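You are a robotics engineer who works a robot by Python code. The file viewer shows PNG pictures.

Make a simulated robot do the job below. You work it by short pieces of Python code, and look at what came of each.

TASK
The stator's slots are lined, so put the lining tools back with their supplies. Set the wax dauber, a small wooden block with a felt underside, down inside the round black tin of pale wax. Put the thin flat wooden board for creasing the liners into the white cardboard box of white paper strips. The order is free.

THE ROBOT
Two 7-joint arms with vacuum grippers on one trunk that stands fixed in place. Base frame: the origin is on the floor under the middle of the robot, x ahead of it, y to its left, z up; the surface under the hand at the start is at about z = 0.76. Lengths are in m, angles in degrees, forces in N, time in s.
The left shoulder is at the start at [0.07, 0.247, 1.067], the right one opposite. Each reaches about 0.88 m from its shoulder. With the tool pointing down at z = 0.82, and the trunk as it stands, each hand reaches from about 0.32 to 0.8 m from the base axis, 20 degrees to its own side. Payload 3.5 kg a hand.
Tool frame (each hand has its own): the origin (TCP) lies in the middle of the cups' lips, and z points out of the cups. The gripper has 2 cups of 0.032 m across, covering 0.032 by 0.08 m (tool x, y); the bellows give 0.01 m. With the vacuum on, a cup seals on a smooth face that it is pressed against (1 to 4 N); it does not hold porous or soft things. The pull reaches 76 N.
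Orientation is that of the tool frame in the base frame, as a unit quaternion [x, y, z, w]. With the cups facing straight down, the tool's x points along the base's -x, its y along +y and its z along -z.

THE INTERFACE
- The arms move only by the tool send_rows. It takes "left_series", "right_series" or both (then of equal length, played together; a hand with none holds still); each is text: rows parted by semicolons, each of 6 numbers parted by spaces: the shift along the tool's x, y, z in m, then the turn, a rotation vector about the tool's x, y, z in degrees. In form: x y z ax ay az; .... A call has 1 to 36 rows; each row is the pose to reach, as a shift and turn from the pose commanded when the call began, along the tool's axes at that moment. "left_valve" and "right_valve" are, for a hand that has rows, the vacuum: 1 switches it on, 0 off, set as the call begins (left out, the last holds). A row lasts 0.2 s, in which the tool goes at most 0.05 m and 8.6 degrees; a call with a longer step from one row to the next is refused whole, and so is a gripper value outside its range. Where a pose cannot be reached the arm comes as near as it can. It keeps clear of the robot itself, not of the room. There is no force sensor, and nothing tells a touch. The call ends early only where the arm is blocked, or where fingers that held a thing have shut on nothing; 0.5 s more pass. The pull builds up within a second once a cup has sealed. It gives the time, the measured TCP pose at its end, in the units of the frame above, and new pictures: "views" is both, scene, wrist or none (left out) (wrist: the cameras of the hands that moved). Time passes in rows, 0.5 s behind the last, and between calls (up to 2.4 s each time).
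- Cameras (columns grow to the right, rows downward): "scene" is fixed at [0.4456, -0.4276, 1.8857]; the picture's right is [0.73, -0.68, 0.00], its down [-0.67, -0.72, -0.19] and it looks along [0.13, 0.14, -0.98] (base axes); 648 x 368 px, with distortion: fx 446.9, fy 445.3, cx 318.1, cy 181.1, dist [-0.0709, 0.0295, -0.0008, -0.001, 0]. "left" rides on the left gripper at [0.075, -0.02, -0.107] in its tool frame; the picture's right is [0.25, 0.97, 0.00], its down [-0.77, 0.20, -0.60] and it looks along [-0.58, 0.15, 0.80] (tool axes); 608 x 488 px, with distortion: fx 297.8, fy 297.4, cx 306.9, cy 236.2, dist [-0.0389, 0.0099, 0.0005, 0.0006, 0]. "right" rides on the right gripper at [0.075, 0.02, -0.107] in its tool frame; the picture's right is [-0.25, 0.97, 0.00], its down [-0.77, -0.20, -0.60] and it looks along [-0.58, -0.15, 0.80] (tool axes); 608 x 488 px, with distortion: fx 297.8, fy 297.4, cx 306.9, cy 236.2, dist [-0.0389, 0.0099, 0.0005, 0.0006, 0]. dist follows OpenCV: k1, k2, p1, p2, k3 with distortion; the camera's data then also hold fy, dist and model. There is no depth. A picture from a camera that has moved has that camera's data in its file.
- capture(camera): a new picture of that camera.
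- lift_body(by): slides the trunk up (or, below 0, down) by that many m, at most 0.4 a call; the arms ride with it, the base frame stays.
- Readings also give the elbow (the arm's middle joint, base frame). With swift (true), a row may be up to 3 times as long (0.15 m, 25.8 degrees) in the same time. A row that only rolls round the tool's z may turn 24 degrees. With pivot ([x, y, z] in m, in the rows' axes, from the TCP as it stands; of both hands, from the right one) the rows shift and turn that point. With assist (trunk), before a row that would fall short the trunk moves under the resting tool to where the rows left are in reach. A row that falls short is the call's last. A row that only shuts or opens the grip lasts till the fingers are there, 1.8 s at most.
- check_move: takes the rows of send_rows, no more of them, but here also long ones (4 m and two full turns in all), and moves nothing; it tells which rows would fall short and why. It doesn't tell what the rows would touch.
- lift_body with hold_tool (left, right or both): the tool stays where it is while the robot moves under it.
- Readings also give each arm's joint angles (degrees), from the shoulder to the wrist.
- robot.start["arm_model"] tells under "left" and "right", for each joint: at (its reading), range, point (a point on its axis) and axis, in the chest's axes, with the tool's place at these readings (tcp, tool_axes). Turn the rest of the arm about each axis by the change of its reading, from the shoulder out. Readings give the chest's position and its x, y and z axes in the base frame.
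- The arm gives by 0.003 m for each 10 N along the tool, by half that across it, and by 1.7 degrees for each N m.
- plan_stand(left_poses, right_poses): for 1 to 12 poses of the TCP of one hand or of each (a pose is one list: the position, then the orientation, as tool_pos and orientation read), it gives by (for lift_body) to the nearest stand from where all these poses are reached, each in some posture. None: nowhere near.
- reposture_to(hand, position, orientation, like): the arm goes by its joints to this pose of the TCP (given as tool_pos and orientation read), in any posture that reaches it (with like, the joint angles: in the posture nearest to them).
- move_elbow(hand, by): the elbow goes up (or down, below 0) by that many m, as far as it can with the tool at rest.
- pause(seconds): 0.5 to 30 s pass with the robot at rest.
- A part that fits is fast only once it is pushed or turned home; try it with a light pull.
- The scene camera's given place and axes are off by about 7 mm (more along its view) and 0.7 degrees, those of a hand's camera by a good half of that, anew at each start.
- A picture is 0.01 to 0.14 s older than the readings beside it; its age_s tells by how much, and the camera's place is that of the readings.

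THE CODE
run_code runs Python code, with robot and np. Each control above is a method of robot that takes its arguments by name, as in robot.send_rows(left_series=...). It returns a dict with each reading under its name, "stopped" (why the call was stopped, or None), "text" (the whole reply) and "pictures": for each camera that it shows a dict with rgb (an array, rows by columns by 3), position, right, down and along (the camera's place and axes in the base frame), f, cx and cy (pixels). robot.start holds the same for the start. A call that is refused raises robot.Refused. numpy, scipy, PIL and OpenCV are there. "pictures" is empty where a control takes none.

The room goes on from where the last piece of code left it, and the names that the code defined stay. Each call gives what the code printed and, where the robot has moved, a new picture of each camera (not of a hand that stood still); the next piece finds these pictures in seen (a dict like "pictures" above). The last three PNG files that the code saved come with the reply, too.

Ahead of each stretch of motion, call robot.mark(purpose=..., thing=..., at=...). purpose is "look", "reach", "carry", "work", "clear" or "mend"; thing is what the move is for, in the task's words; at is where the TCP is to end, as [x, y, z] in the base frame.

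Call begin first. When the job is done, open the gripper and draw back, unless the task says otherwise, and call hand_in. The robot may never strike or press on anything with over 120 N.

Request:
begin()

```text
The code runs in /workdir/runs/start0.
t: 0.0
left_tool_pos: [0.5842, 0.0272, 1.1025]
left_orientation: [0.001, 1.0, 0.0, 0.0]
left_joint angles: [146.7, -11.8, 26.2, 68.8, 20.9, -75.6, 7.8]
left_elbow: [0.2854, 0.1596, 1.3364]
right_tool_pos: [0.3785, -0.412, 1.0259]
right_orientation: [0.001, 1.0, 0.001, 0.0]
right_joint angles: [169.6, -1.4, -34.2, 123.8, -10.5, -47.8, -25.7]
right_elbow: [0.1593, -0.2541, 1.4106]
trunk travel left (down, up): [-0.563, 0.277]
chest position: [-0.0002, -0.0006, 1.0663]
chest axes: [[1.0, 0.0002, -0.0001], [-0.0002, 1.0, 0.0001], [0.0001, -0.0001, 1.0]]
at 0 s; pictures: scene, right, left
```

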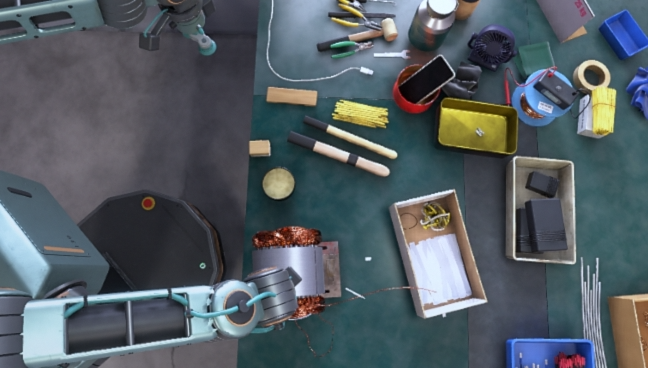

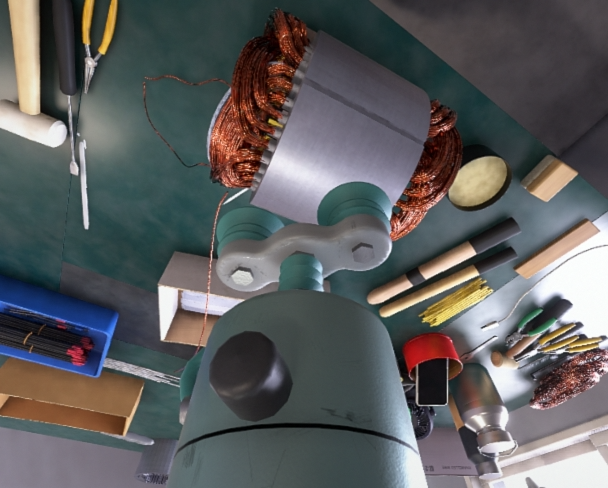

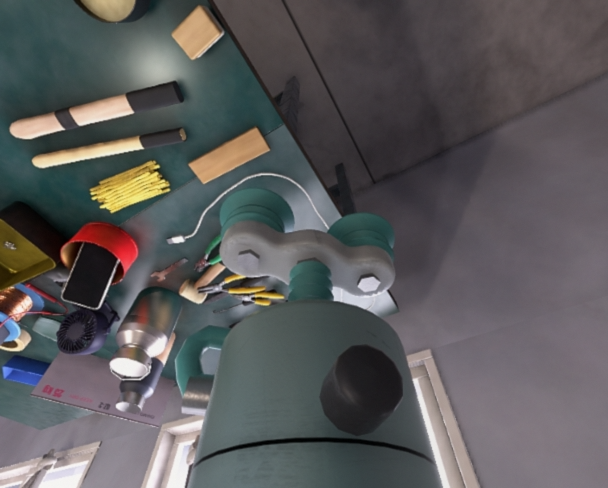

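```python
import cv2, pickle
from PIL import Image
S=robot.start
print(S.keys())
print(S['arm_model'])
P0=S['pictures']
for k,p in P0.items():
    print(k,{a:b for a,b in p.items() if a!='rgb'})
def crop(p,x0,y0,x1,y1,s,name):
    im=Image.fromarray(p['rgb'][y0:y1,x0:x1]).resize(((x1-x0)*s,(y1-y0)*s),Image.BICUBIC); im.save(name)
crop(P0['scene'],230,70,410,220,6,'a.png')
crop(P0['right'],430,120,608,300,6,'b.png')
crop(P0['left'],60,0,290,200,5,'c.png')
```

```text
dict_keys(['stopped', 'text', 't', 'left_tool_pos', 'left_orientation', 'left_joint angles', 'left_elbow', 'right_tool_pos', 'right_orientation', 'right_joint angles', 'right_elbow', 'trunk travel left (down, up)', 'chest position', 'chest axes', 'pictures', 'arm_model'])
{'left': {'at': [146.71, -11.76, 26.16, 68.76, 20.94, -75.57, 7.77], 'range': [[-66.0, 170.0], [-23.0, 147.0], [-147.0, 147.0], [2.0, 144.0], [-84.0, 84.0], [-115.0, 115.0], [-172.0, 172.0]], 'point': [[0.0699, 0.1743, 0.0001], [0.0699, 0.2468, 0.0001], [0.1274, 0.225, 0.0878], [0.2836, 0.1606, 0.2748], [0.5084, 0.0377, 0.2453], [0.583, 0.0275, 0.226], [0.583, 0.0275, 0.171]], 'axis': [[0.0, -1.0, 0.0001], [-0.8359, 0.0001, 0.5488], [-0.5373, 0.2037, -0.8184], [0.4689, 0.8787, -0.0891], [0.2468, -0.0335, 0.9685], [-0.1349, -0.9909, 0.0001], [-0.0001, 0.0001, 1.0]], 'slides': [False, False, False, False, False, False, False], 'tcp': [0.583, 0.0275, 0.036], 'tool_axes': [[-1.0, -0.0002, -0.0001], [-0.0002, 1.0, -0.0001], [0.0001, -0.0001, -1.0]]}, 'right': {'at': [169.56, -1.45, -34.2, 123.83, -10.51, -47.81, -25.74], 'range': [[-66.0, 170.0], [-23.0, 147.0], [-147.0, 147.0], [2.0, 144.0], [-84.0, 84.0], [-115.0, 115.0], [-172.0, 172.0]], 'point': [[0.0699, -0.1741, 0.0001], [0.0699, -0.2466, 0.0001], [0.0892, -0.2439, 0.1055], [0.1599, -0.255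, 0.3471], [0.3264, -0.3872, 0.2011], [0.3783, -0.4122, 0.149], [0.3783, -0.4122, 0.094]], 'axis': [[0.0, -1.0, 0.0001], [0.9835, 0.0, -0.181], [0.1809, 0.0254, 0.9832], [0.549, 0.8268, -0.1224], [-0.6046, 0.2917, -0.7411], [-0.4345, -0.9007, 0.0], [0.0003, -0.0001, -1.0]], 'slides': [False, False, False, False, False, False, False], 'tcp': [0.3783, -0.4122, -0.041], 'tool_axes': [[-1.0, 0.0003, -0.0003], [0.0003, 1.0, -0.0001], [0.0003, -0.0001, -1.0]]}}
scene {'position': array([ 0.4456, -0.4276,  1.8857]), 'right': array([ 0.7305, -0.6829,  0.    ]), 'down': array([-0.6699, -0.7166, -0.1944]), 'along': array([ 0.1328,  0.142 , -0.9809]), 'f': 446.9, 'cx': 318.1, 'cy': 181.1, 'fy': 445.3, 'dist': array([-0.0709,  0.0295, -0.0008, -0.001 ,  0.    ]), 'model': 'radial', 'age_s': 0.017}
right {'position': array([ 0.3034, -0.3933,  1.1322]), 'right': array([2.546e-01, 9.671e-01, 6.000e-04]), 'down': array([ 0.7703, -0.2032,  0.6045]), 'along': array([ 0.5846, -0.1534, -0.7967]), 'f': 297.8, 'cx': 306.9, 'cy': 236.2, 'fy': 297.4, 'dist': array([-0.0389,  0.0099,  0.0005,  0.0006,  0.    ]), 'model': 'radial', 'age_s': 0.033}
left {'position': array([0.5099, 0.009 , 1.2107]), 'right': array([-0.2525,  0.9676, -0.0014]), 'down': array([0.7717, 0.2023, 0.603 ]), 'along': array([ 0.5837,  0.1512, -0.7977]), 'f': 297.8, 'cx': 306.9, 'cy': 236.2, 'fy': 297.4, 'dist': array([-0.0389,  0.0099,  0.0005,  0.0006,  0.    ]), 'model': 'radial', 'age_s': 0.015}
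at 0 s; pictures: a.png, b.png, c.png
```

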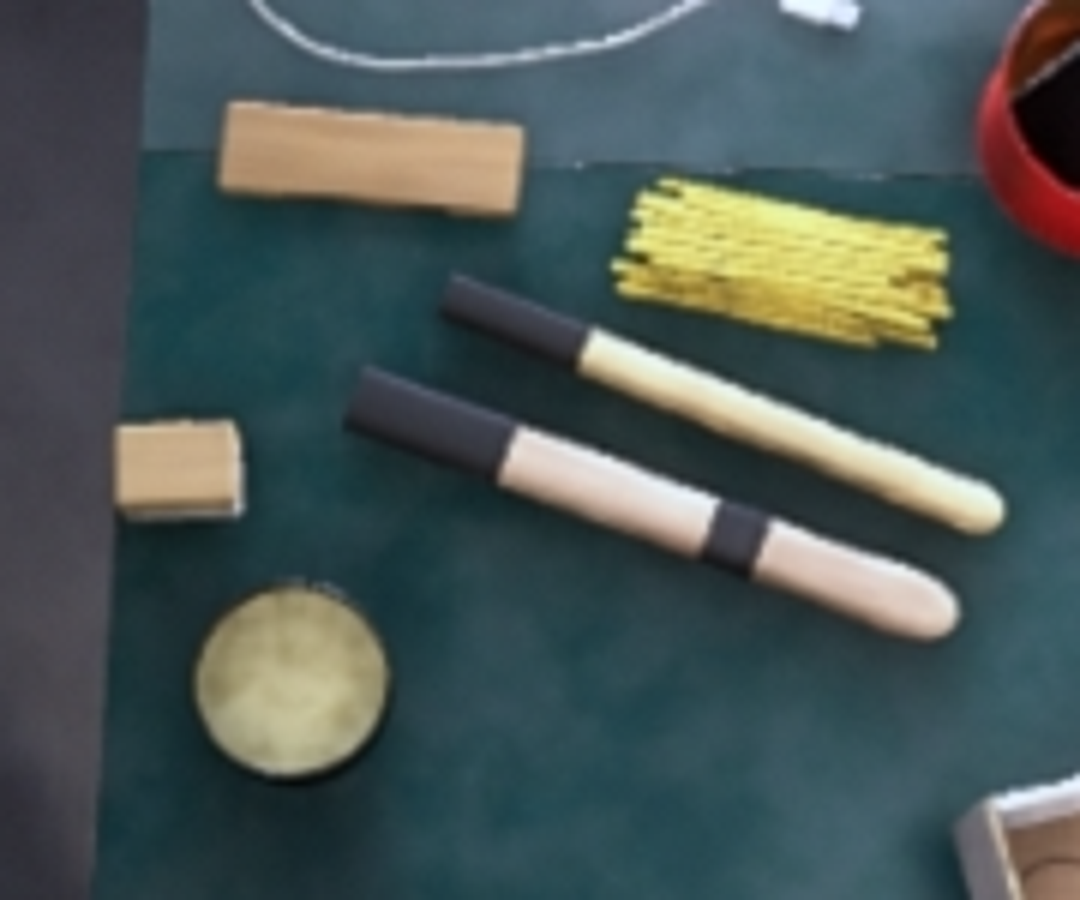

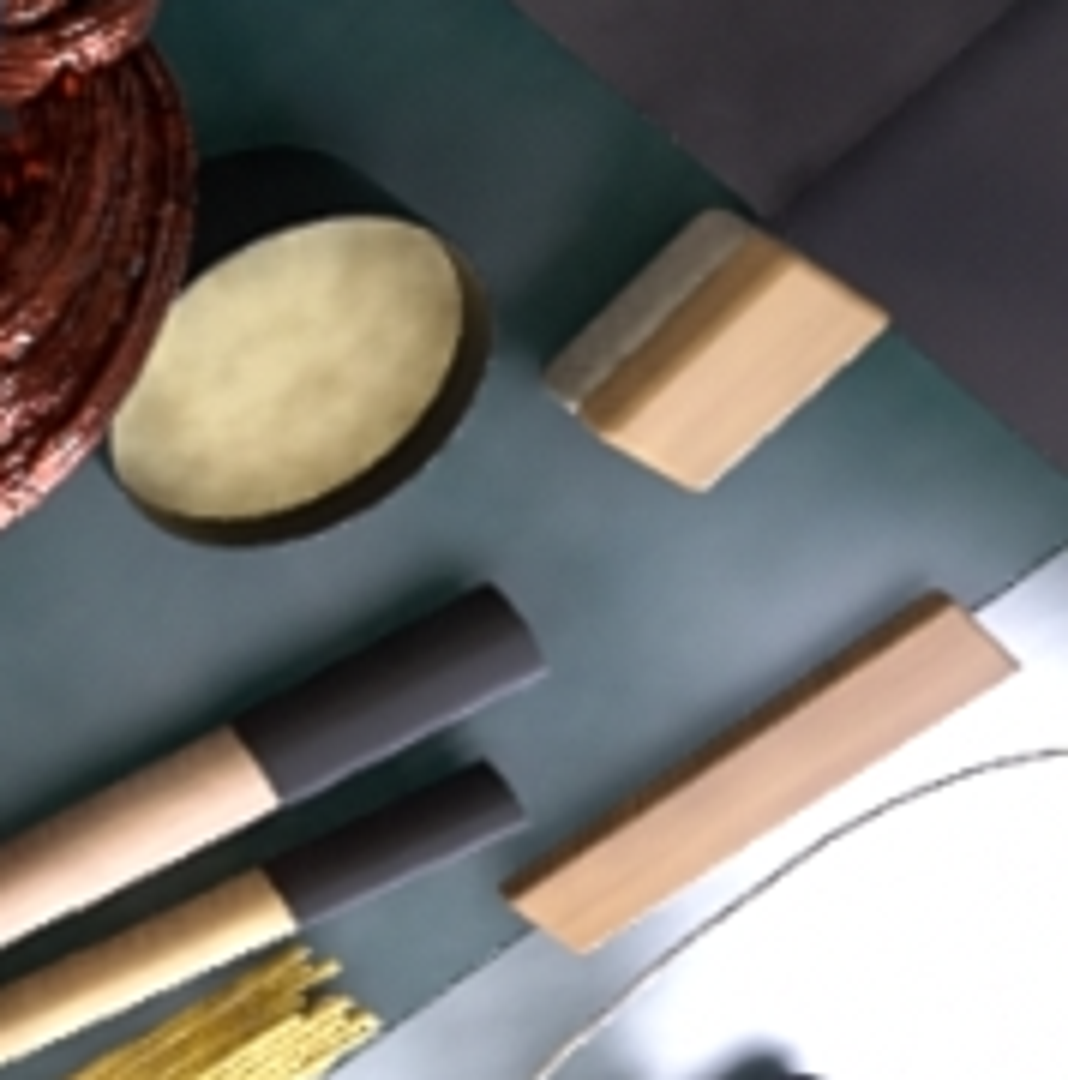

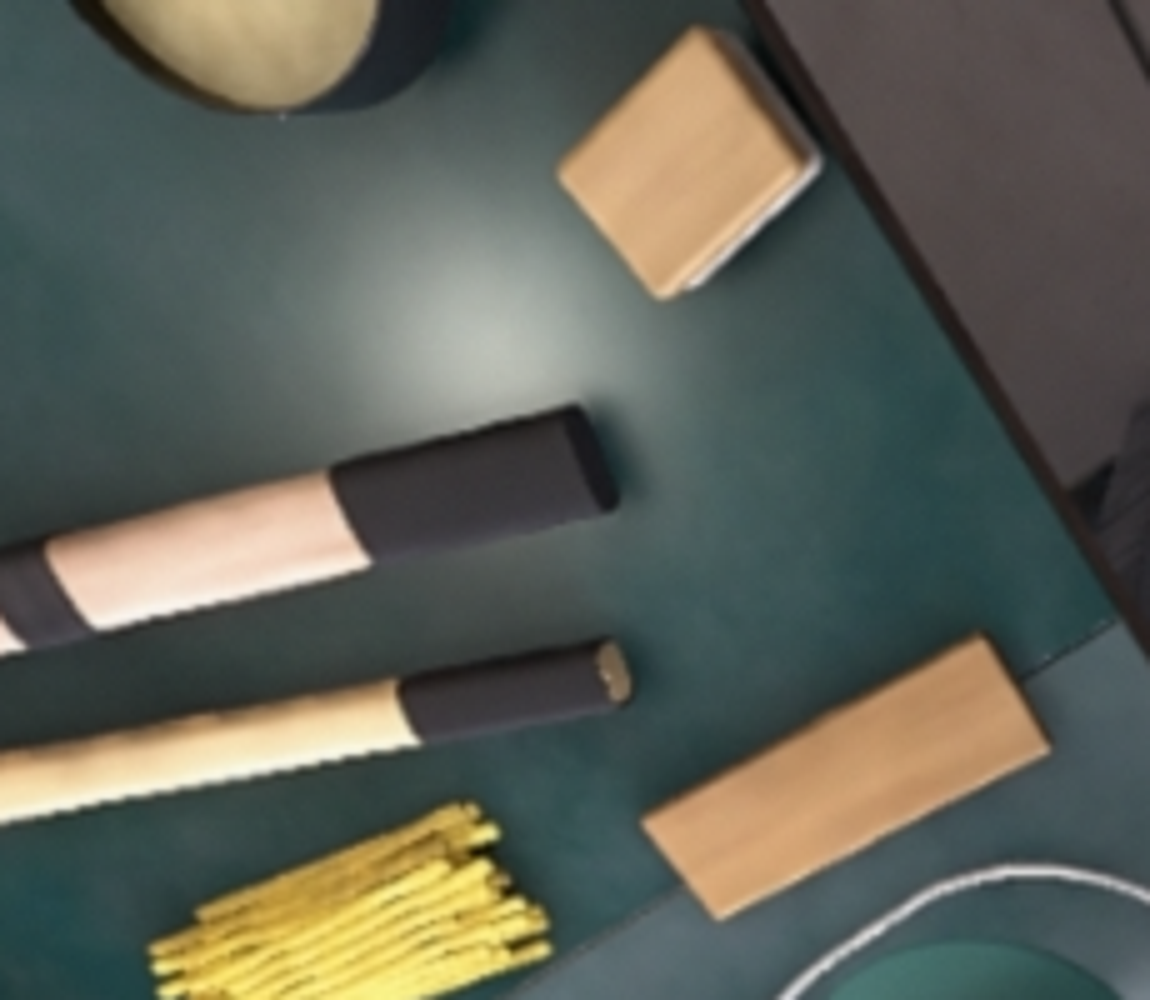

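```python
from scipy.spatial.transform import Rotation as R
from scipy.optimize import least_squares
np.set_printoptions(precision=4,suppress=True,linewidth=150)
def Kd(p): return np.array([[p['f'],0,p['cx']],[0,p['fy'],p['cy']],[0,0,1.]]),np.array(p['dist'],float)
def Rm(p):
    M=np.array([p['right'],p['down'],p['along']]).T
    u,s,v=np.linalg.svd(M); return u@v
def ray(p,uv):
    K,d=Kd(p); n=cv2.undistortPoints(np.array([[uv]],float),K,d)[0,0]
    r=Rm(p)@np.array([n[0],n[1],1]); return np.array(p['position'],float),r/np.linalg.norm(r)
def proj(p,X):
    K,d=Kd(p); X=np.atleast_2d(X); c=(X-p['position'])@Rm(p)
    return cv2.projectPoints(c,np.zeros(3),np.zeros(3),K,d)[0][:,0]
def onz(p,uv,z):
    o,r=ray(p,uv); return o+r*(z-o[2])/r[2]
def tri(obs):
    A=np.zeros((3,3));b=np.zeros(3)
    for p,uv in obs:
        o,r=ray(p,uv);M=np.eye(3)-np.outer(r,r);A+=M;b+=M@o
    X=np.linalg.solve(A,b)
    return X,[np.round(proj(p,X)[0]-uv,1) for p,uv in obs]
def un(uv,x0,y0,s): return np.array([x0+(uv[0]+.5)/s-.5,y0+(uv[1]+.5)/s-.5])
sc=lambda uv:un(uv,230,70,6); ri=lambda uv:un(uv,430,120,6); le=lambda uv:un(uv,60,0,5)
C={'dTL':((115,425),(808,163),(890,320)),'dTR':((233,421),(660,298),(703,492)),'dBR':((233,499),(556,175),(607,437)),'dBL':((117,505),(697,27),(790,252)),
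'bTL':((228,100),(1052,747),(1020,663)),'bTR':((526,125),(720,920),(583,954)),'bBR':((518,211),(642,822),(510,903)),'bBL':((218,186),(982,632),(950,600))}
for k,(a,b,c) in C.items():
    o=[(P0['scene'],sc(a)),(P0['left'],le(b)),(P0['right'],ri(c))]
    print(k,*tri(o),'| LR',*tri(o[1:]))
crop(P0['scene'],370,170,510,330,7,'a.png')
crop(P0['right'],140,230,290,370,7,'b.png')
crop(P0['scene'],0,0,648,368,2,'c.png')
```

```text
dTL [ 0.5464 -0.0831  0.7852] [array([6.2, 1.6]), array([ 3.6, -3.4]), array([11.3, -3.3])] | LR [ 0.5525 -0.0892  0.7772] [array([-0.5,  0.6]), array([ 0.4, -0.7])]
dTR [ 0.583  -0.116   0.7873] [array([5.6, 1.6]), array([ 3.2, -3.8]), array([ 9.7, -1.6])] | LR [ 0.5896 -0.1222  0.7787] [array([ 0.1, -0.2]), array([-0.1,  0.2])]
dBR [ 0.5612 -0.1414  0.788 ] [array([5.9, 1.2]), array([ 3. , -5.4]), array([ 9.6, -1.8])] | LR [ 0.5682 -0.1477  0.7793] [array([ 0.3, -0.5]), array([-0.2,  0.5])]
dBL [ 0.5243 -0.1099  0.7859] [array([6.3, 1.3]), array([ 4. , -5.4]), array([10.5, -2.7])] | LR [ 0.5304 -0.1161  0.778 ] [array([ 0.2, -0.3]), array([-0.2,  0.3])]
bTL [0.6833 0.0012 0.7624] [array([6. , 2.6]), array([ 4.1, -2.1]), array([10.3, -0.7])] | LR [ 0.6917 -0.0043  0.7521] [array([ 0.3, -0.3]), array([-0.2,  0.3])]
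bTR [ 0.7691 -0.0968  0.7643] [array([4.7, 2.7]), array([ 2.6, -1.8]), array([7.8, 0.4])] | LR [ 0.7788 -0.1029  0.7538] [array([ 0.4, -0.5]), array([-0.2,  0.5])]
bBR [ 0.739  -0.1233  0.7653] [array([4.6, 2.3]), array([ 2.4, -2.3]), array([7.6, 0.2])] | LR [ 0.7482 -0.1294  0.755 ] [array([ 0.4, -0.5]), array([-0.2,  0.5])]
bBL [ 0.6531 -0.0261  0.7643] [array([6. , 2.2]), array([ 3.6, -2.5]), array([10.4, -1.3])] | LR [ 0.6613 -0.0316  0.7542] [array([ 0., -0.]), array([-0.,  0.])]
at 0 s; pictures: a.png, b.png, c.png
```

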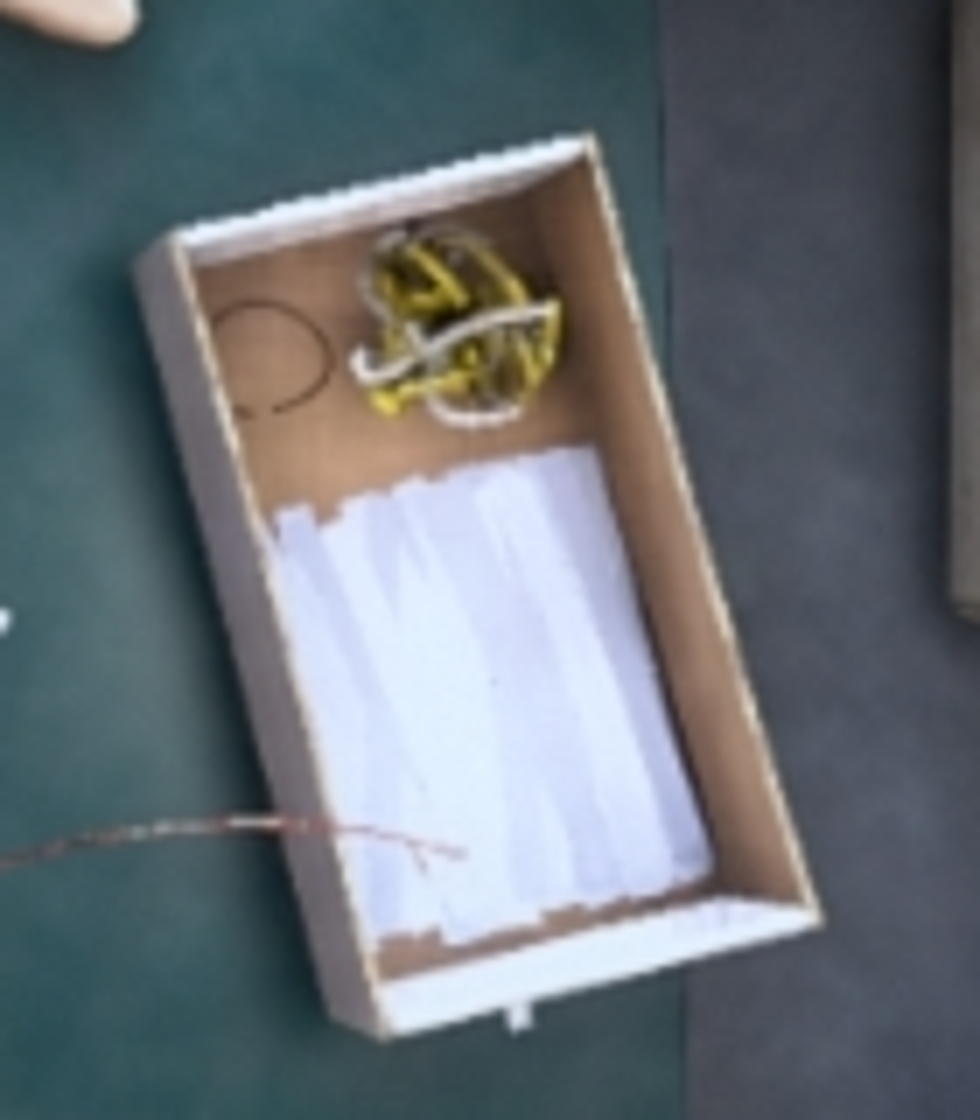

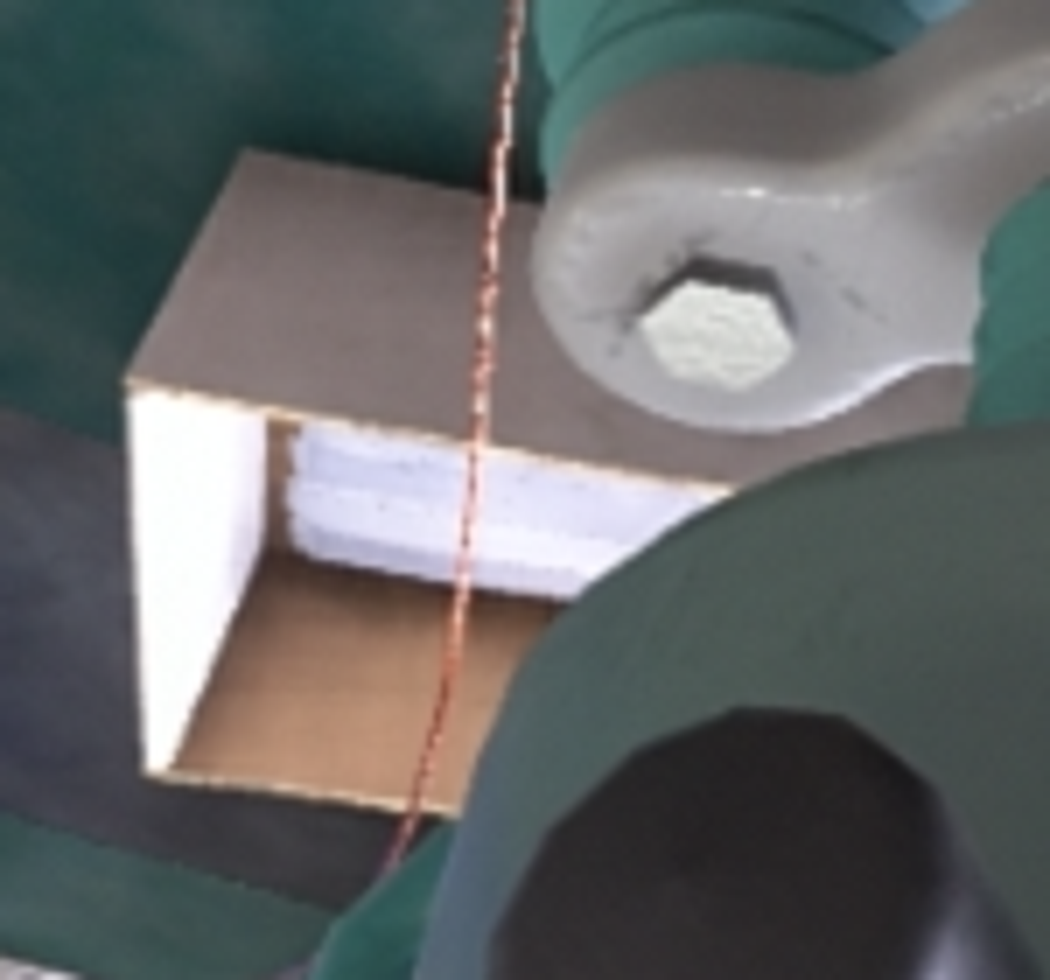

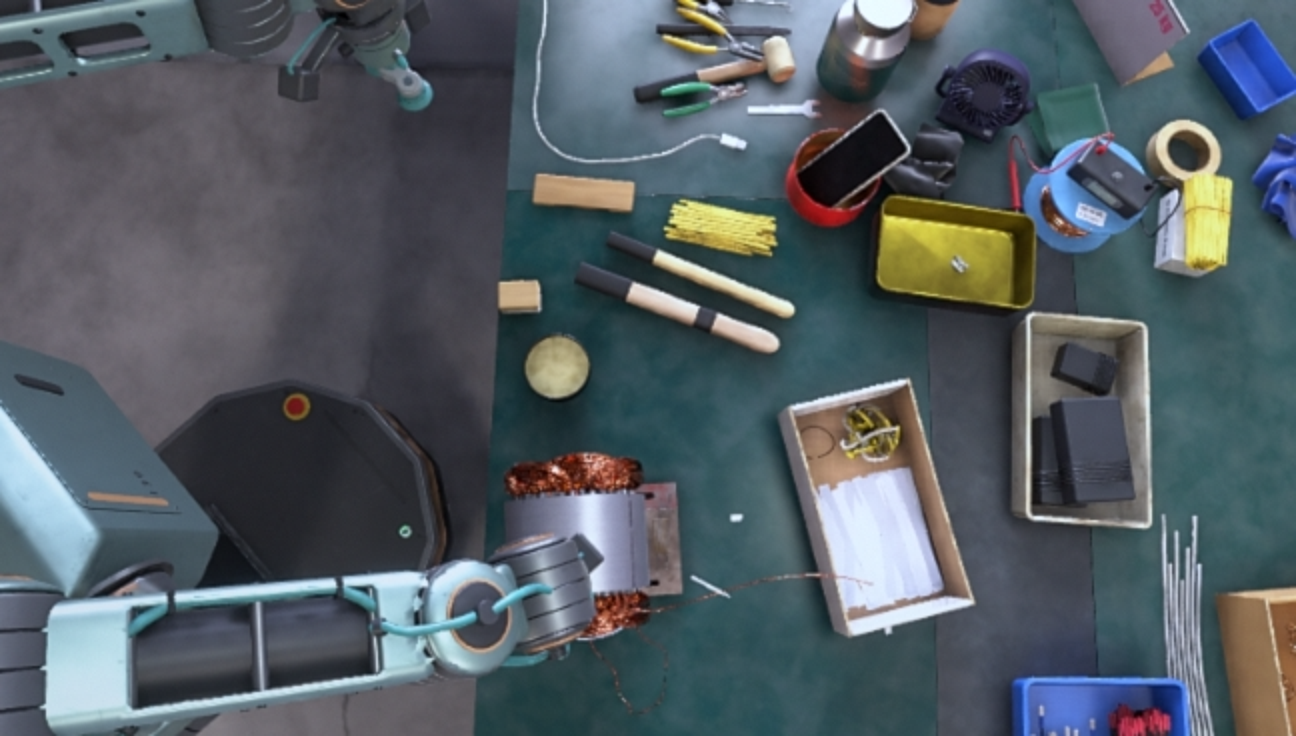

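```python
crop(P0['left'],0,0,608,488,2,'a.png')
crop(P0['right'],0,0,608,488,2,'b.png')
crop(P0['scene'],130,0,470,130,4,'c.png')
```

```text
at 0 s; pictures: a.png, b.png, c.png
```

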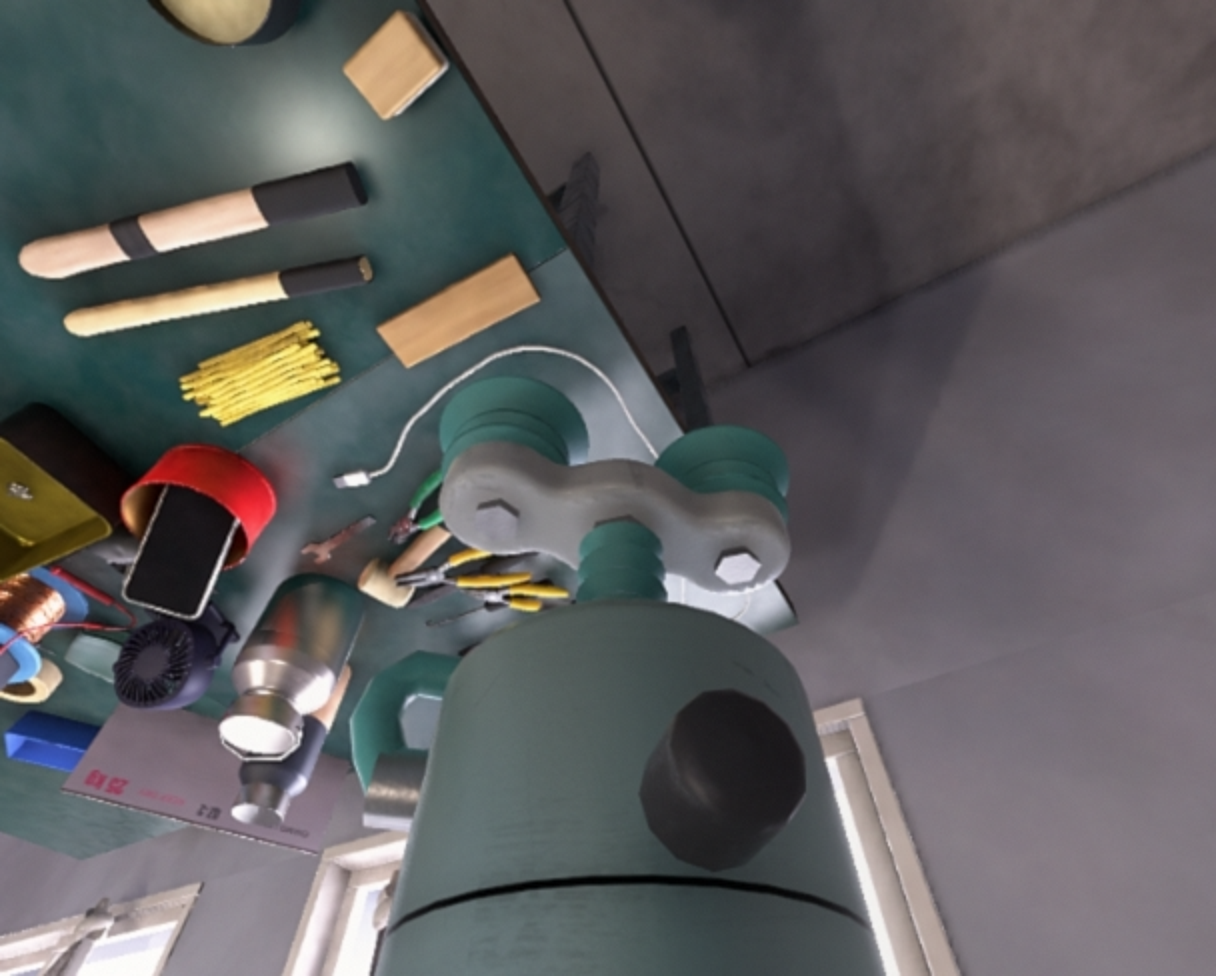

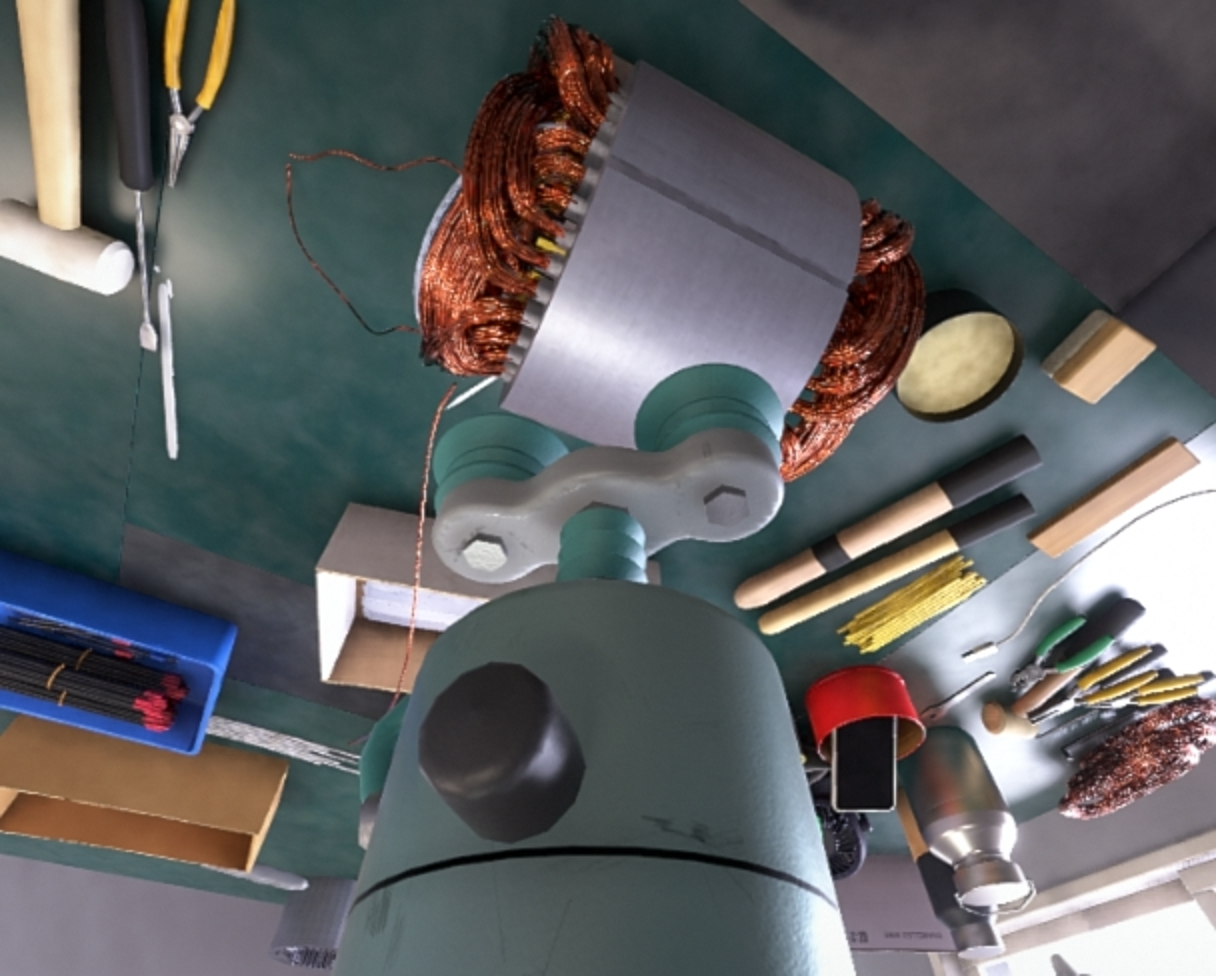

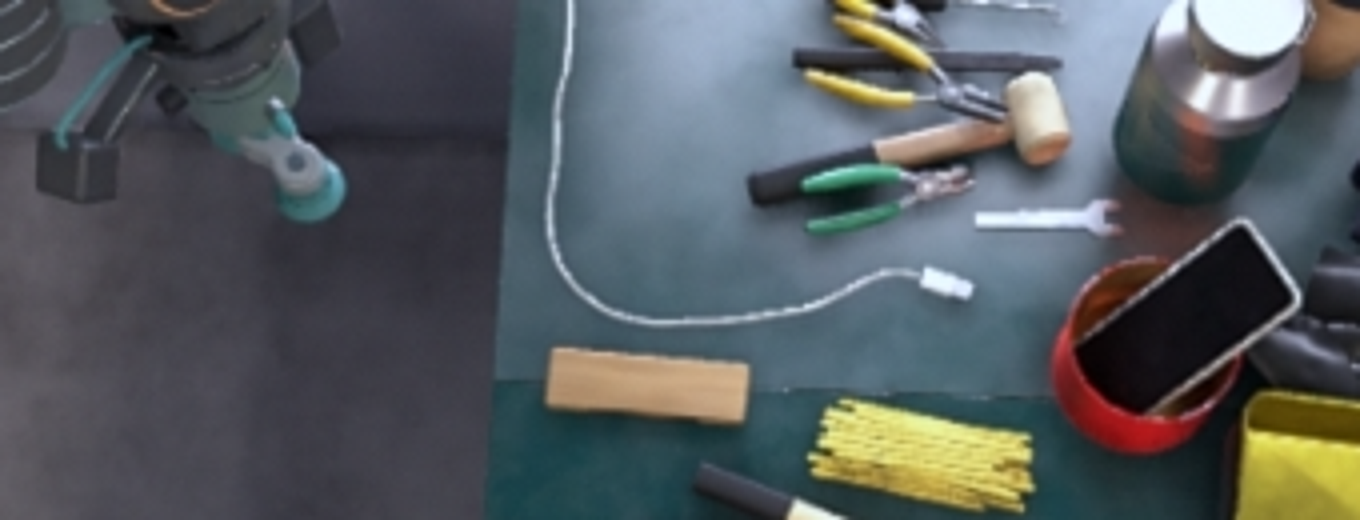

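```python
def toolT(rd,h): return np.array(rd[h+'_tool_pos'],float),R.from_quat(rd[h+'_orientation']).as_matrix()
MOUNT={}
for h in('left','right'):
    t,Rt=toolT(S,h);p=P0[h]
    print(h,S[h+'_tool_pos'],S[h+'_orientation'],Rt.T@(p['position']-t));print((Rt.T@Rm(p)).T)
def overlay(p,box,s,curves,name,pts=()):
    x0,y0,x1,y1=box
    im=np.array(Image.fromarray(p['rgb'][y0:y1,x0:x1]).resize(((x1-x0)*s,(y1-y0)*s),Image.BICUBIC))
    for c in curves:
        q=((np.array(c)-[x0,y0]+.5)*s-.5)
        cv2.polylines(im,[np.round(q*16).astype(np.int32)],True,(255,0,0),1,cv2.LINE_AA,4)
    for c in pts:
        q=((np.array(c)-[x0,y0]+.5)*s-.5); cv2.circle(im,(int(round(q[0])),int(round(q[1]))),2,(255,255,0),-1)
    Image.fromarray(im).save(name)
th=np.linspace(0,2*np.pi,73)
def lips(rd,h):
    t,Rt=toolT(rd,h)
    return [t+np.c_[.016*np.cos(th),y+.016*np.sin(th),0*th]@Rt.T for y in(-.024,.024)]
overlay(P0['left'],(205,170,415,310),6,[proj(P0['left'],c) for c in lips(S,'left')],'a.png')
overlay(P0['right'],(205,170,415,310),6,[proj(P0['right'],c) for c in lips(S,'right')],'b.png')
overlay(P0['scene'],(160,10,240,70),12,[proj(P0['scene'],c) for c in lips(S,'left')],'c.png')
```

```text
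left [0.5842, 0.0272, 1.1025] [0.001, 1.0, 0.0, 0.0] [ 0.0743 -0.0183 -0.1082]
[[ 0.2545  0.9671  0.0014]
 [-0.7713  0.2038 -0.603 ]
 [-0.5834  0.1524  0.7977]]
right [0.3785, -0.412, 1.0259] [0.001, 1.0, 0.001, 0.0] [ 0.0751  0.0188 -0.1063]
[[-0.2527  0.9676  0.0013]
 [-0.7707 -0.2004 -0.6048]
 [-0.5849 -0.1538  0.7963]]
at 0 s; pictures: a.png, b.png, c.png
```

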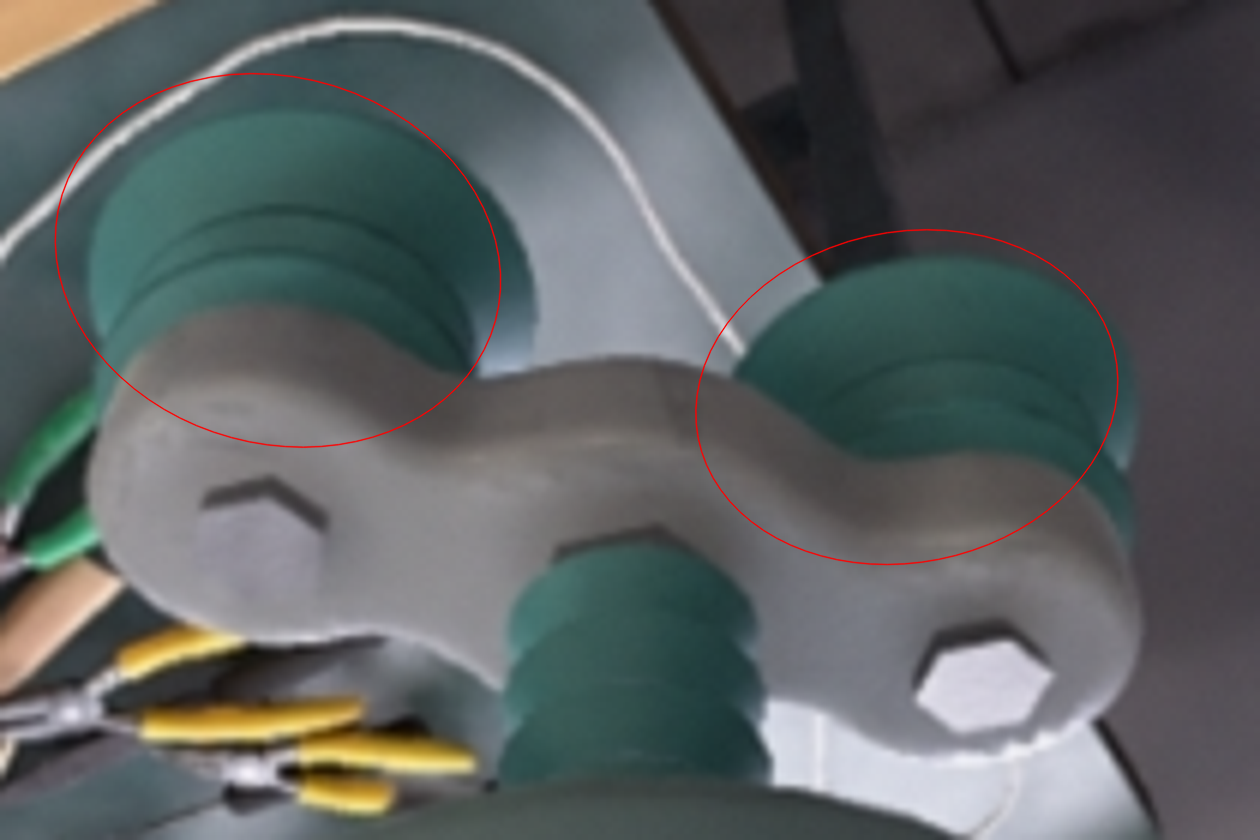

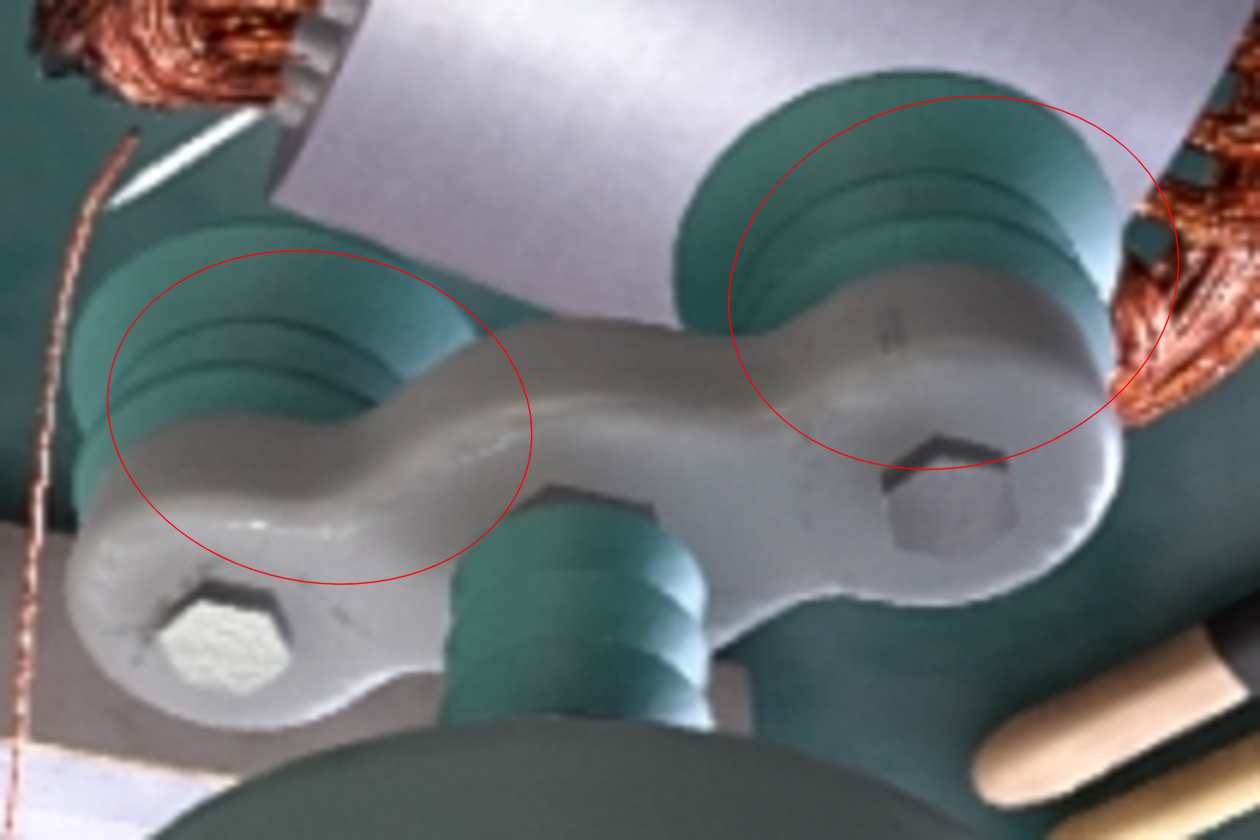

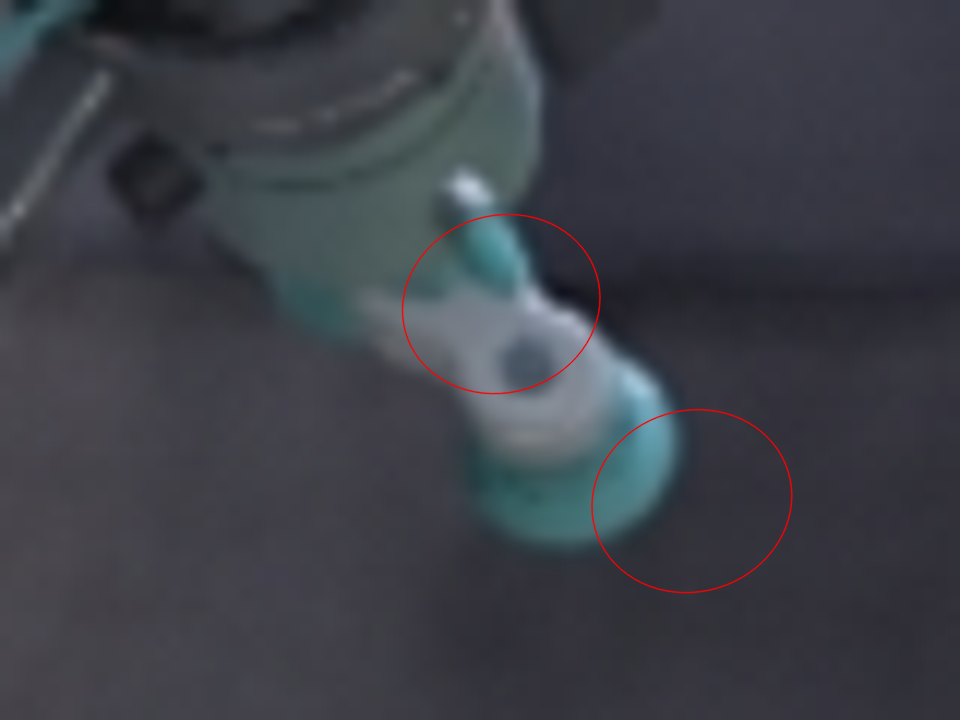

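```python
from scipy.ndimage import map_coordinates, gaussian_filter
def snap(p,uv,n,rng=2.0):
    im=p['rgb'].astype(float); s=np.arange(-rng-1,rng+1.01,.1); tt=np.array([-n[1],n[0]])
    prof=0
    for k in(-.7,0,.7):
        q=uv+s[:,None]*n+k*tt
        prof=prof+np.stack([map_coordinates(im[...,c],[q[:,1],q[:,0]],order=1,mode='nearest') for c in range(3)],1)/3
    g=np.linalg.norm(prof[10:]-prof[:-10],axis=1); ss=s[5:-5]
    g=gaussian_filter(g,3,mode='nearest'); i=np.argmax(g[5:-5])+5
    return uv+ss[i]*n,g[i]
cu=lambda uv:un(uv,205,170,6)
man={'left':[[(95,320),(89,270),(100,220),(130,175),(175,138),(230,115),(290,108),(350,114),(410,135),(465,173),(510,225),(533,280),(535,325)],
             [(745,362),(780,318),(830,283),(885,261),(945,255),(1005,262),(1060,286),(1105,326),(1130,372),(1136,420)]],
     'right':[[(72,410),(69,365),(85,315),(120,272),(170,240),(230,224),(290,224),(440,293),(470,328)],
              [(678,310),(674,265),(690,210),(725,155),(780,107),(840,79),(910,68),(980,76),(1045,108),(1090,155)]]}
cen={'left':[(313,295),(925,420)],'right':[(282,388),(897,257)]}
LIP={h:[[snap(P0[h],cu(u),(np.array(u)-cen[h][i])/np.linalg.norm(np.array(u)-cen[h][i]),1.0)[0] for u in man[h][i]] for i in(0,1)] for h in man}
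sl=[(480,500),(510,533),(560,548),(610,538),(655,503),(678,450),(670,398)]
SLIP=[snap(P0['scene'],un(u,160,10,12),(np.array(u)-(577,452))/np.linalg.norm(np.array(u)-(577,452)),1.0)[0] for u in sl]
def orth(M):
    u,s,v=np.linalg.svd(M);return u@v
NOM={'left':(np.array([.075,-.02,-.107]),orth(np.array([[.2535,.9673,0],[-.771,.202,-.604],[-.5842,.153,.797]]).T)),
     'right':(np.array([.075,.02,-.107]),orth(np.array([[-.2535,.9673,0],[-.771,-.202,-.604],[-.5842,-.153,.797]]).T))}
SHOT={}
def addshot(name,h,p,rd):
    t,Rt=toolT(rd,h); Rc=Rm(p)@NOM[h][1].T
    Ra=orth(Rt+Rc); tc=p['position']-Ra@NOM[h][0]
    SHOT[name]=dict(h=h,p=p,t=(t+tc)/2,R=Ra)
addshot('L0','left',P0['left'],S);addshot('R0','right',P0['right'],S)
OBS={k:{'S':sc(a),'L0':le(b),'R0':ri(c)} for k,(a,b,c) in C.items()}
f2=lambda uv:un(uv,0,0,2); s4=lambda uv:un(uv,130,0,4); sb=lambda uv:un(uv,370,170,7); rb=lambda uv:un(uv,140,230,7)
OBS['usb']={'S':s4((971,291)),'L0':f2((335,483)),'R0':f2((963,657))}
OBS['wr']={'S':s4((976,220)),'L0':f2((373,519)),'R0':f2((993,674))}
OBS['seam']={'S':sc((142,151)),'L0':le((1116,622))}
OBS['xBL']={'S':sb((385,1037)),'R0':rb((126,381))}
OBS['xBR']={'S':sb((822,920)),'R0':rb((145,774))}
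OBS['xBLlow']={'S':sb((328,1015)),'R0':rb((246,150))}
OBS['screw']={'S':f2((960,264)),'L0':f2((20,491))}
OBS['tip1']={'S':sc((960,615)),'L0':f2((20,260)),'R0':f2((735,600))}
OBS['tip2']={'S':sc((1004,515)),'L0':f2((64,324)),'R0':f2((759,627))}
SIG={'tip1':1.5,'tip2':1.5,'screw':1,'usb':.8,'wr':.8}
def camof(name,x):
    if name=='S':
        p=dict(P0['scene']); Rr=R.from_rotvec(x[3:6]).as_matrix()@Rm(p); p['position']=p['position']+x[:3]
    else:
        s=SHOT[name];p=dict(s['p']);m=x[6:12] if s['h']=='left' else x[12:18]
        i=18+6*list(SHOT).index(name); e=x[i:i+6]
        Rt=R.from_rotvec(e[3:]).as_matrix()@s['R']
        p['position']=s['t']+e[:3]+Rt@(NOM[s['h']][0]+m[:3]); Rr=Rt@R.from_rotvec(m[3:]).as_matrix()@NOM[s['h']][1]
    p['right'],p['down'],p['along']=Rr.T; return p
def toolcam(h,x):
    m=x[6:12] if h=='left' else x[12:18]; p=dict(P0[h]); p['position']=NOM[h][0]+m[:3]
    p['right'],p['down'],p['along']=(R.from_rotvec(m[3:]).as_matrix()@NOM[h][1]).T; return p
LEVEL=[['dTL','dTR','dBR','dBL'],['bTL','bTR','bBR','bBL']]
def bundle(show=True):
    global X,PT,CAM
    names=list(OBS);nc=18+6*len(SHOT); x0=np.zeros(nc)
    cams={n:camof(n,x0) for n in ['S']+list(SHOT)}
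    x0=np.r_[x0,np.concatenate([tri([(cams[n],u) for n,u in OBS[k].items()])[0] for k in names])]
    d=np.radians
    sig=np.r_[[.007,.007,.012],[d(.7)]*3,([.003]*3+[d(.4)]*3)*2,([.0005]*3+[d(.08)]*3)*len(SHOT)]
    def res(x):
        r=[x[:nc]/sig]; cams={n:camof(n,x) for n in ['S']+list(SHOT)}; pts=dict(zip(names,x[nc:].reshape(-1,3)))
        for n,c in cams.items():
            ks=[k for k in names if n in OBS[k]]
            if ks: r.append(((proj(c,np.array([pts[k] for k in ks]))-np.array([OBS[k][n] for k in ks]))/np.array([SIG.get((k,n),SIG.get(k,.5)) for k in ks])[:,None]).ravel())
        for h in LIP:
            c=toolcam(h,x)
            for i,y in enumerate((-.024,.024)):
                r.append([(np.linalg.norm(onz(c,u,0)[:2]-[0,y])-.016)/.0003 for u in LIP[h][i]])
        s=SHOT['L0'];c=s['t']+x[18:21]+s['R']@[0,-.024,0]
        r.append([(np.linalg.norm(onz(cams['S'],u,c[2])-c)-.016)/.001 for u in SLIP])
        for g in LEVEL:
            z=np.array([pts[k][2] for k in g]); r.append((z-z.mean())/.0004)
        r.append((pts['xBL']-pts['xBLlow'])[:2]/.002)
        r.append([(pts['seam'][2]-pts['xBLlow'][2])/.002])
        return np.concatenate(r)
    o=least_squares(res,x0,x_scale=.001); X=o.x; PT=dict(zip(names,X[nc:].reshape(-1,3)))
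    CAM={n:camof(n,X) for n in ['S']+list(SHOT)}
    sd=np.sqrt(np.diag(np.linalg.inv(o.jac.T@o.jac)))
    if show:
        print('cost',2*o.cost,len(o.fun)-len(X))
        for i,n in enumerate(['S','Lm','Rm']+list(SHOT)): print(n,X[6*i:6*i+3],np.degrees(X[6*i+3:6*i+6]))
        for i,k in enumerate(names): print(k,PT[k],sd[nc+3*i:nc+3*i+3],{n:np.round(proj(CAM[n],PT[k])[0]-u,1).tolist() for n,u in OBS[k].items()})
bundle()
```

```text
cost 71.2281077038605 101
S [ 0.0014  0.0015 -0.0197] [-0.5119 -0.586  -0.4532]
Lm [ 0.0016 -0.0025 -0.0012] [-0.6043 -0.1023 -0.1428]
Rm [-0.0006  0.0011 -0.0029] [-0.4075 -0.1719 -0.2272]
L0 [ 0.0002 -0.     -0.    ] [ 0.0131 -0.0043  0.0122]
R0 [-0.0002  0.      0.    ] [0.001  0.0018 0.027 ]
dTL [ 0.5509 -0.0858  0.7862] [0.0014 0.0012 0.0025] {'S': [0.1, 0.1], 'L0': [-0.7, 0.5], 'R0': [0.5, -0.6]}
dTR [ 0.5879 -0.118   0.7865] [0.0015 0.0012 0.0025] {'S': [-0.1, -0.0], 'L0': [0.1, 0.1], 'R0': [-0.2, -0.2]}
dBR [ 0.5668 -0.1431  0.7865] [0.0015 0.0012 0.0025] {'S': [0.5, -0.5], 'L0': [0.3, -0.3], 'R0': [-0.2, -0.0]}
dBL [ 0.5295 -0.1121  0.7863] [0.0014 0.0012 0.0025] {'S': [0.3, -0.2], 'L0': [0.2, -0.4], 'R0': [0.1, 0.4]}
bTL [ 0.6872 -0.002   0.7639] [0.0021 0.0016 0.0034] {'S': [-0.0, 0.4], 'L0': [0.1, -0.0], 'R0': [0.1, 0.3]}
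bTR [ 0.7738 -0.0988  0.7639] [0.0026 0.0014 0.0034] {'S': [-0.5, 0.1], 'L0': [-0.1, 0.2], 'R0': [-0.1, 0.1]}
bBR [ 0.7442 -0.125   0.764 ] [0.0024 0.0014 0.0034] {'S': [-0.5, -0.1], 'L0': [-0.0, 0.2], 'R0': [-0.3, -0.0]}
bBL [ 0.6579 -0.0285  0.7641] [0.0019 0.0015 0.0034] {'S': [0.1, 0.1], 'L0': [0.1, 0.2], 'R0': [-0.1, -0.3]}
usb [ 0.92   -0.1618  0.7581] [0.0042 0.0017 0.0045] {'S': [0.2, 0.3], 'L0': [0.4, -0.4], 'R0': [-0.0, 0.6]}
wr [ 0.9598 -0.1259  0.7583] [0.0046 0.0019 0.0047] {'S': [-0.1, -0.3], 'L0': [-0.1, -0.1], 'R0': [-0.0, -0.1]}
seam [0.6464 0.0091 0.7586] [0.0019 0.0016 0.0038] {'S': [0.2, -0.3], 'L0': [0.0, -0.2]}
xBL [ 0.556  -0.6799  0.8327] [0.0023 0.0034 0.003 ] {'S': [-0.1, -0.0], 'R0': [-0.1, 0.0]}
xBR [ 0.6864 -0.7561  0.8302] [0.003  0.0038 0.0031] {'S': [0.0, 0.2], 'R0': [0.1, 0.0]}
xBLlow [ 0.5553 -0.6795  0.7586] [0.0024 0.0036 0.0036] {'S': [0.1, -0.0], 'R0': [0.0, -0.0]}
screw [ 1.0098 -0.472   0.7588] [0.0054 0.0033 0.0057] {'S': [0.1, -0.2], 'L0': [-0.1, -0.2]}
tip1 [ 0.7516 -0.3874  0.7668] [0.0034 0.0026 0.0045] {'S': [-0.6, 1.7], 'L0': [0.4, 0.4], 'R0': [0.0, 0.8]}
tip2 [ 0.7991 -0.3695  0.766 ] [0.0039 0.0026 0.0047] {'S': [0.1, 1.0], 'L0': [0.5, -0.2], 'R0': [0.2, 0.9]}
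at 0 s; pictures: none, as the robot has not moved
```

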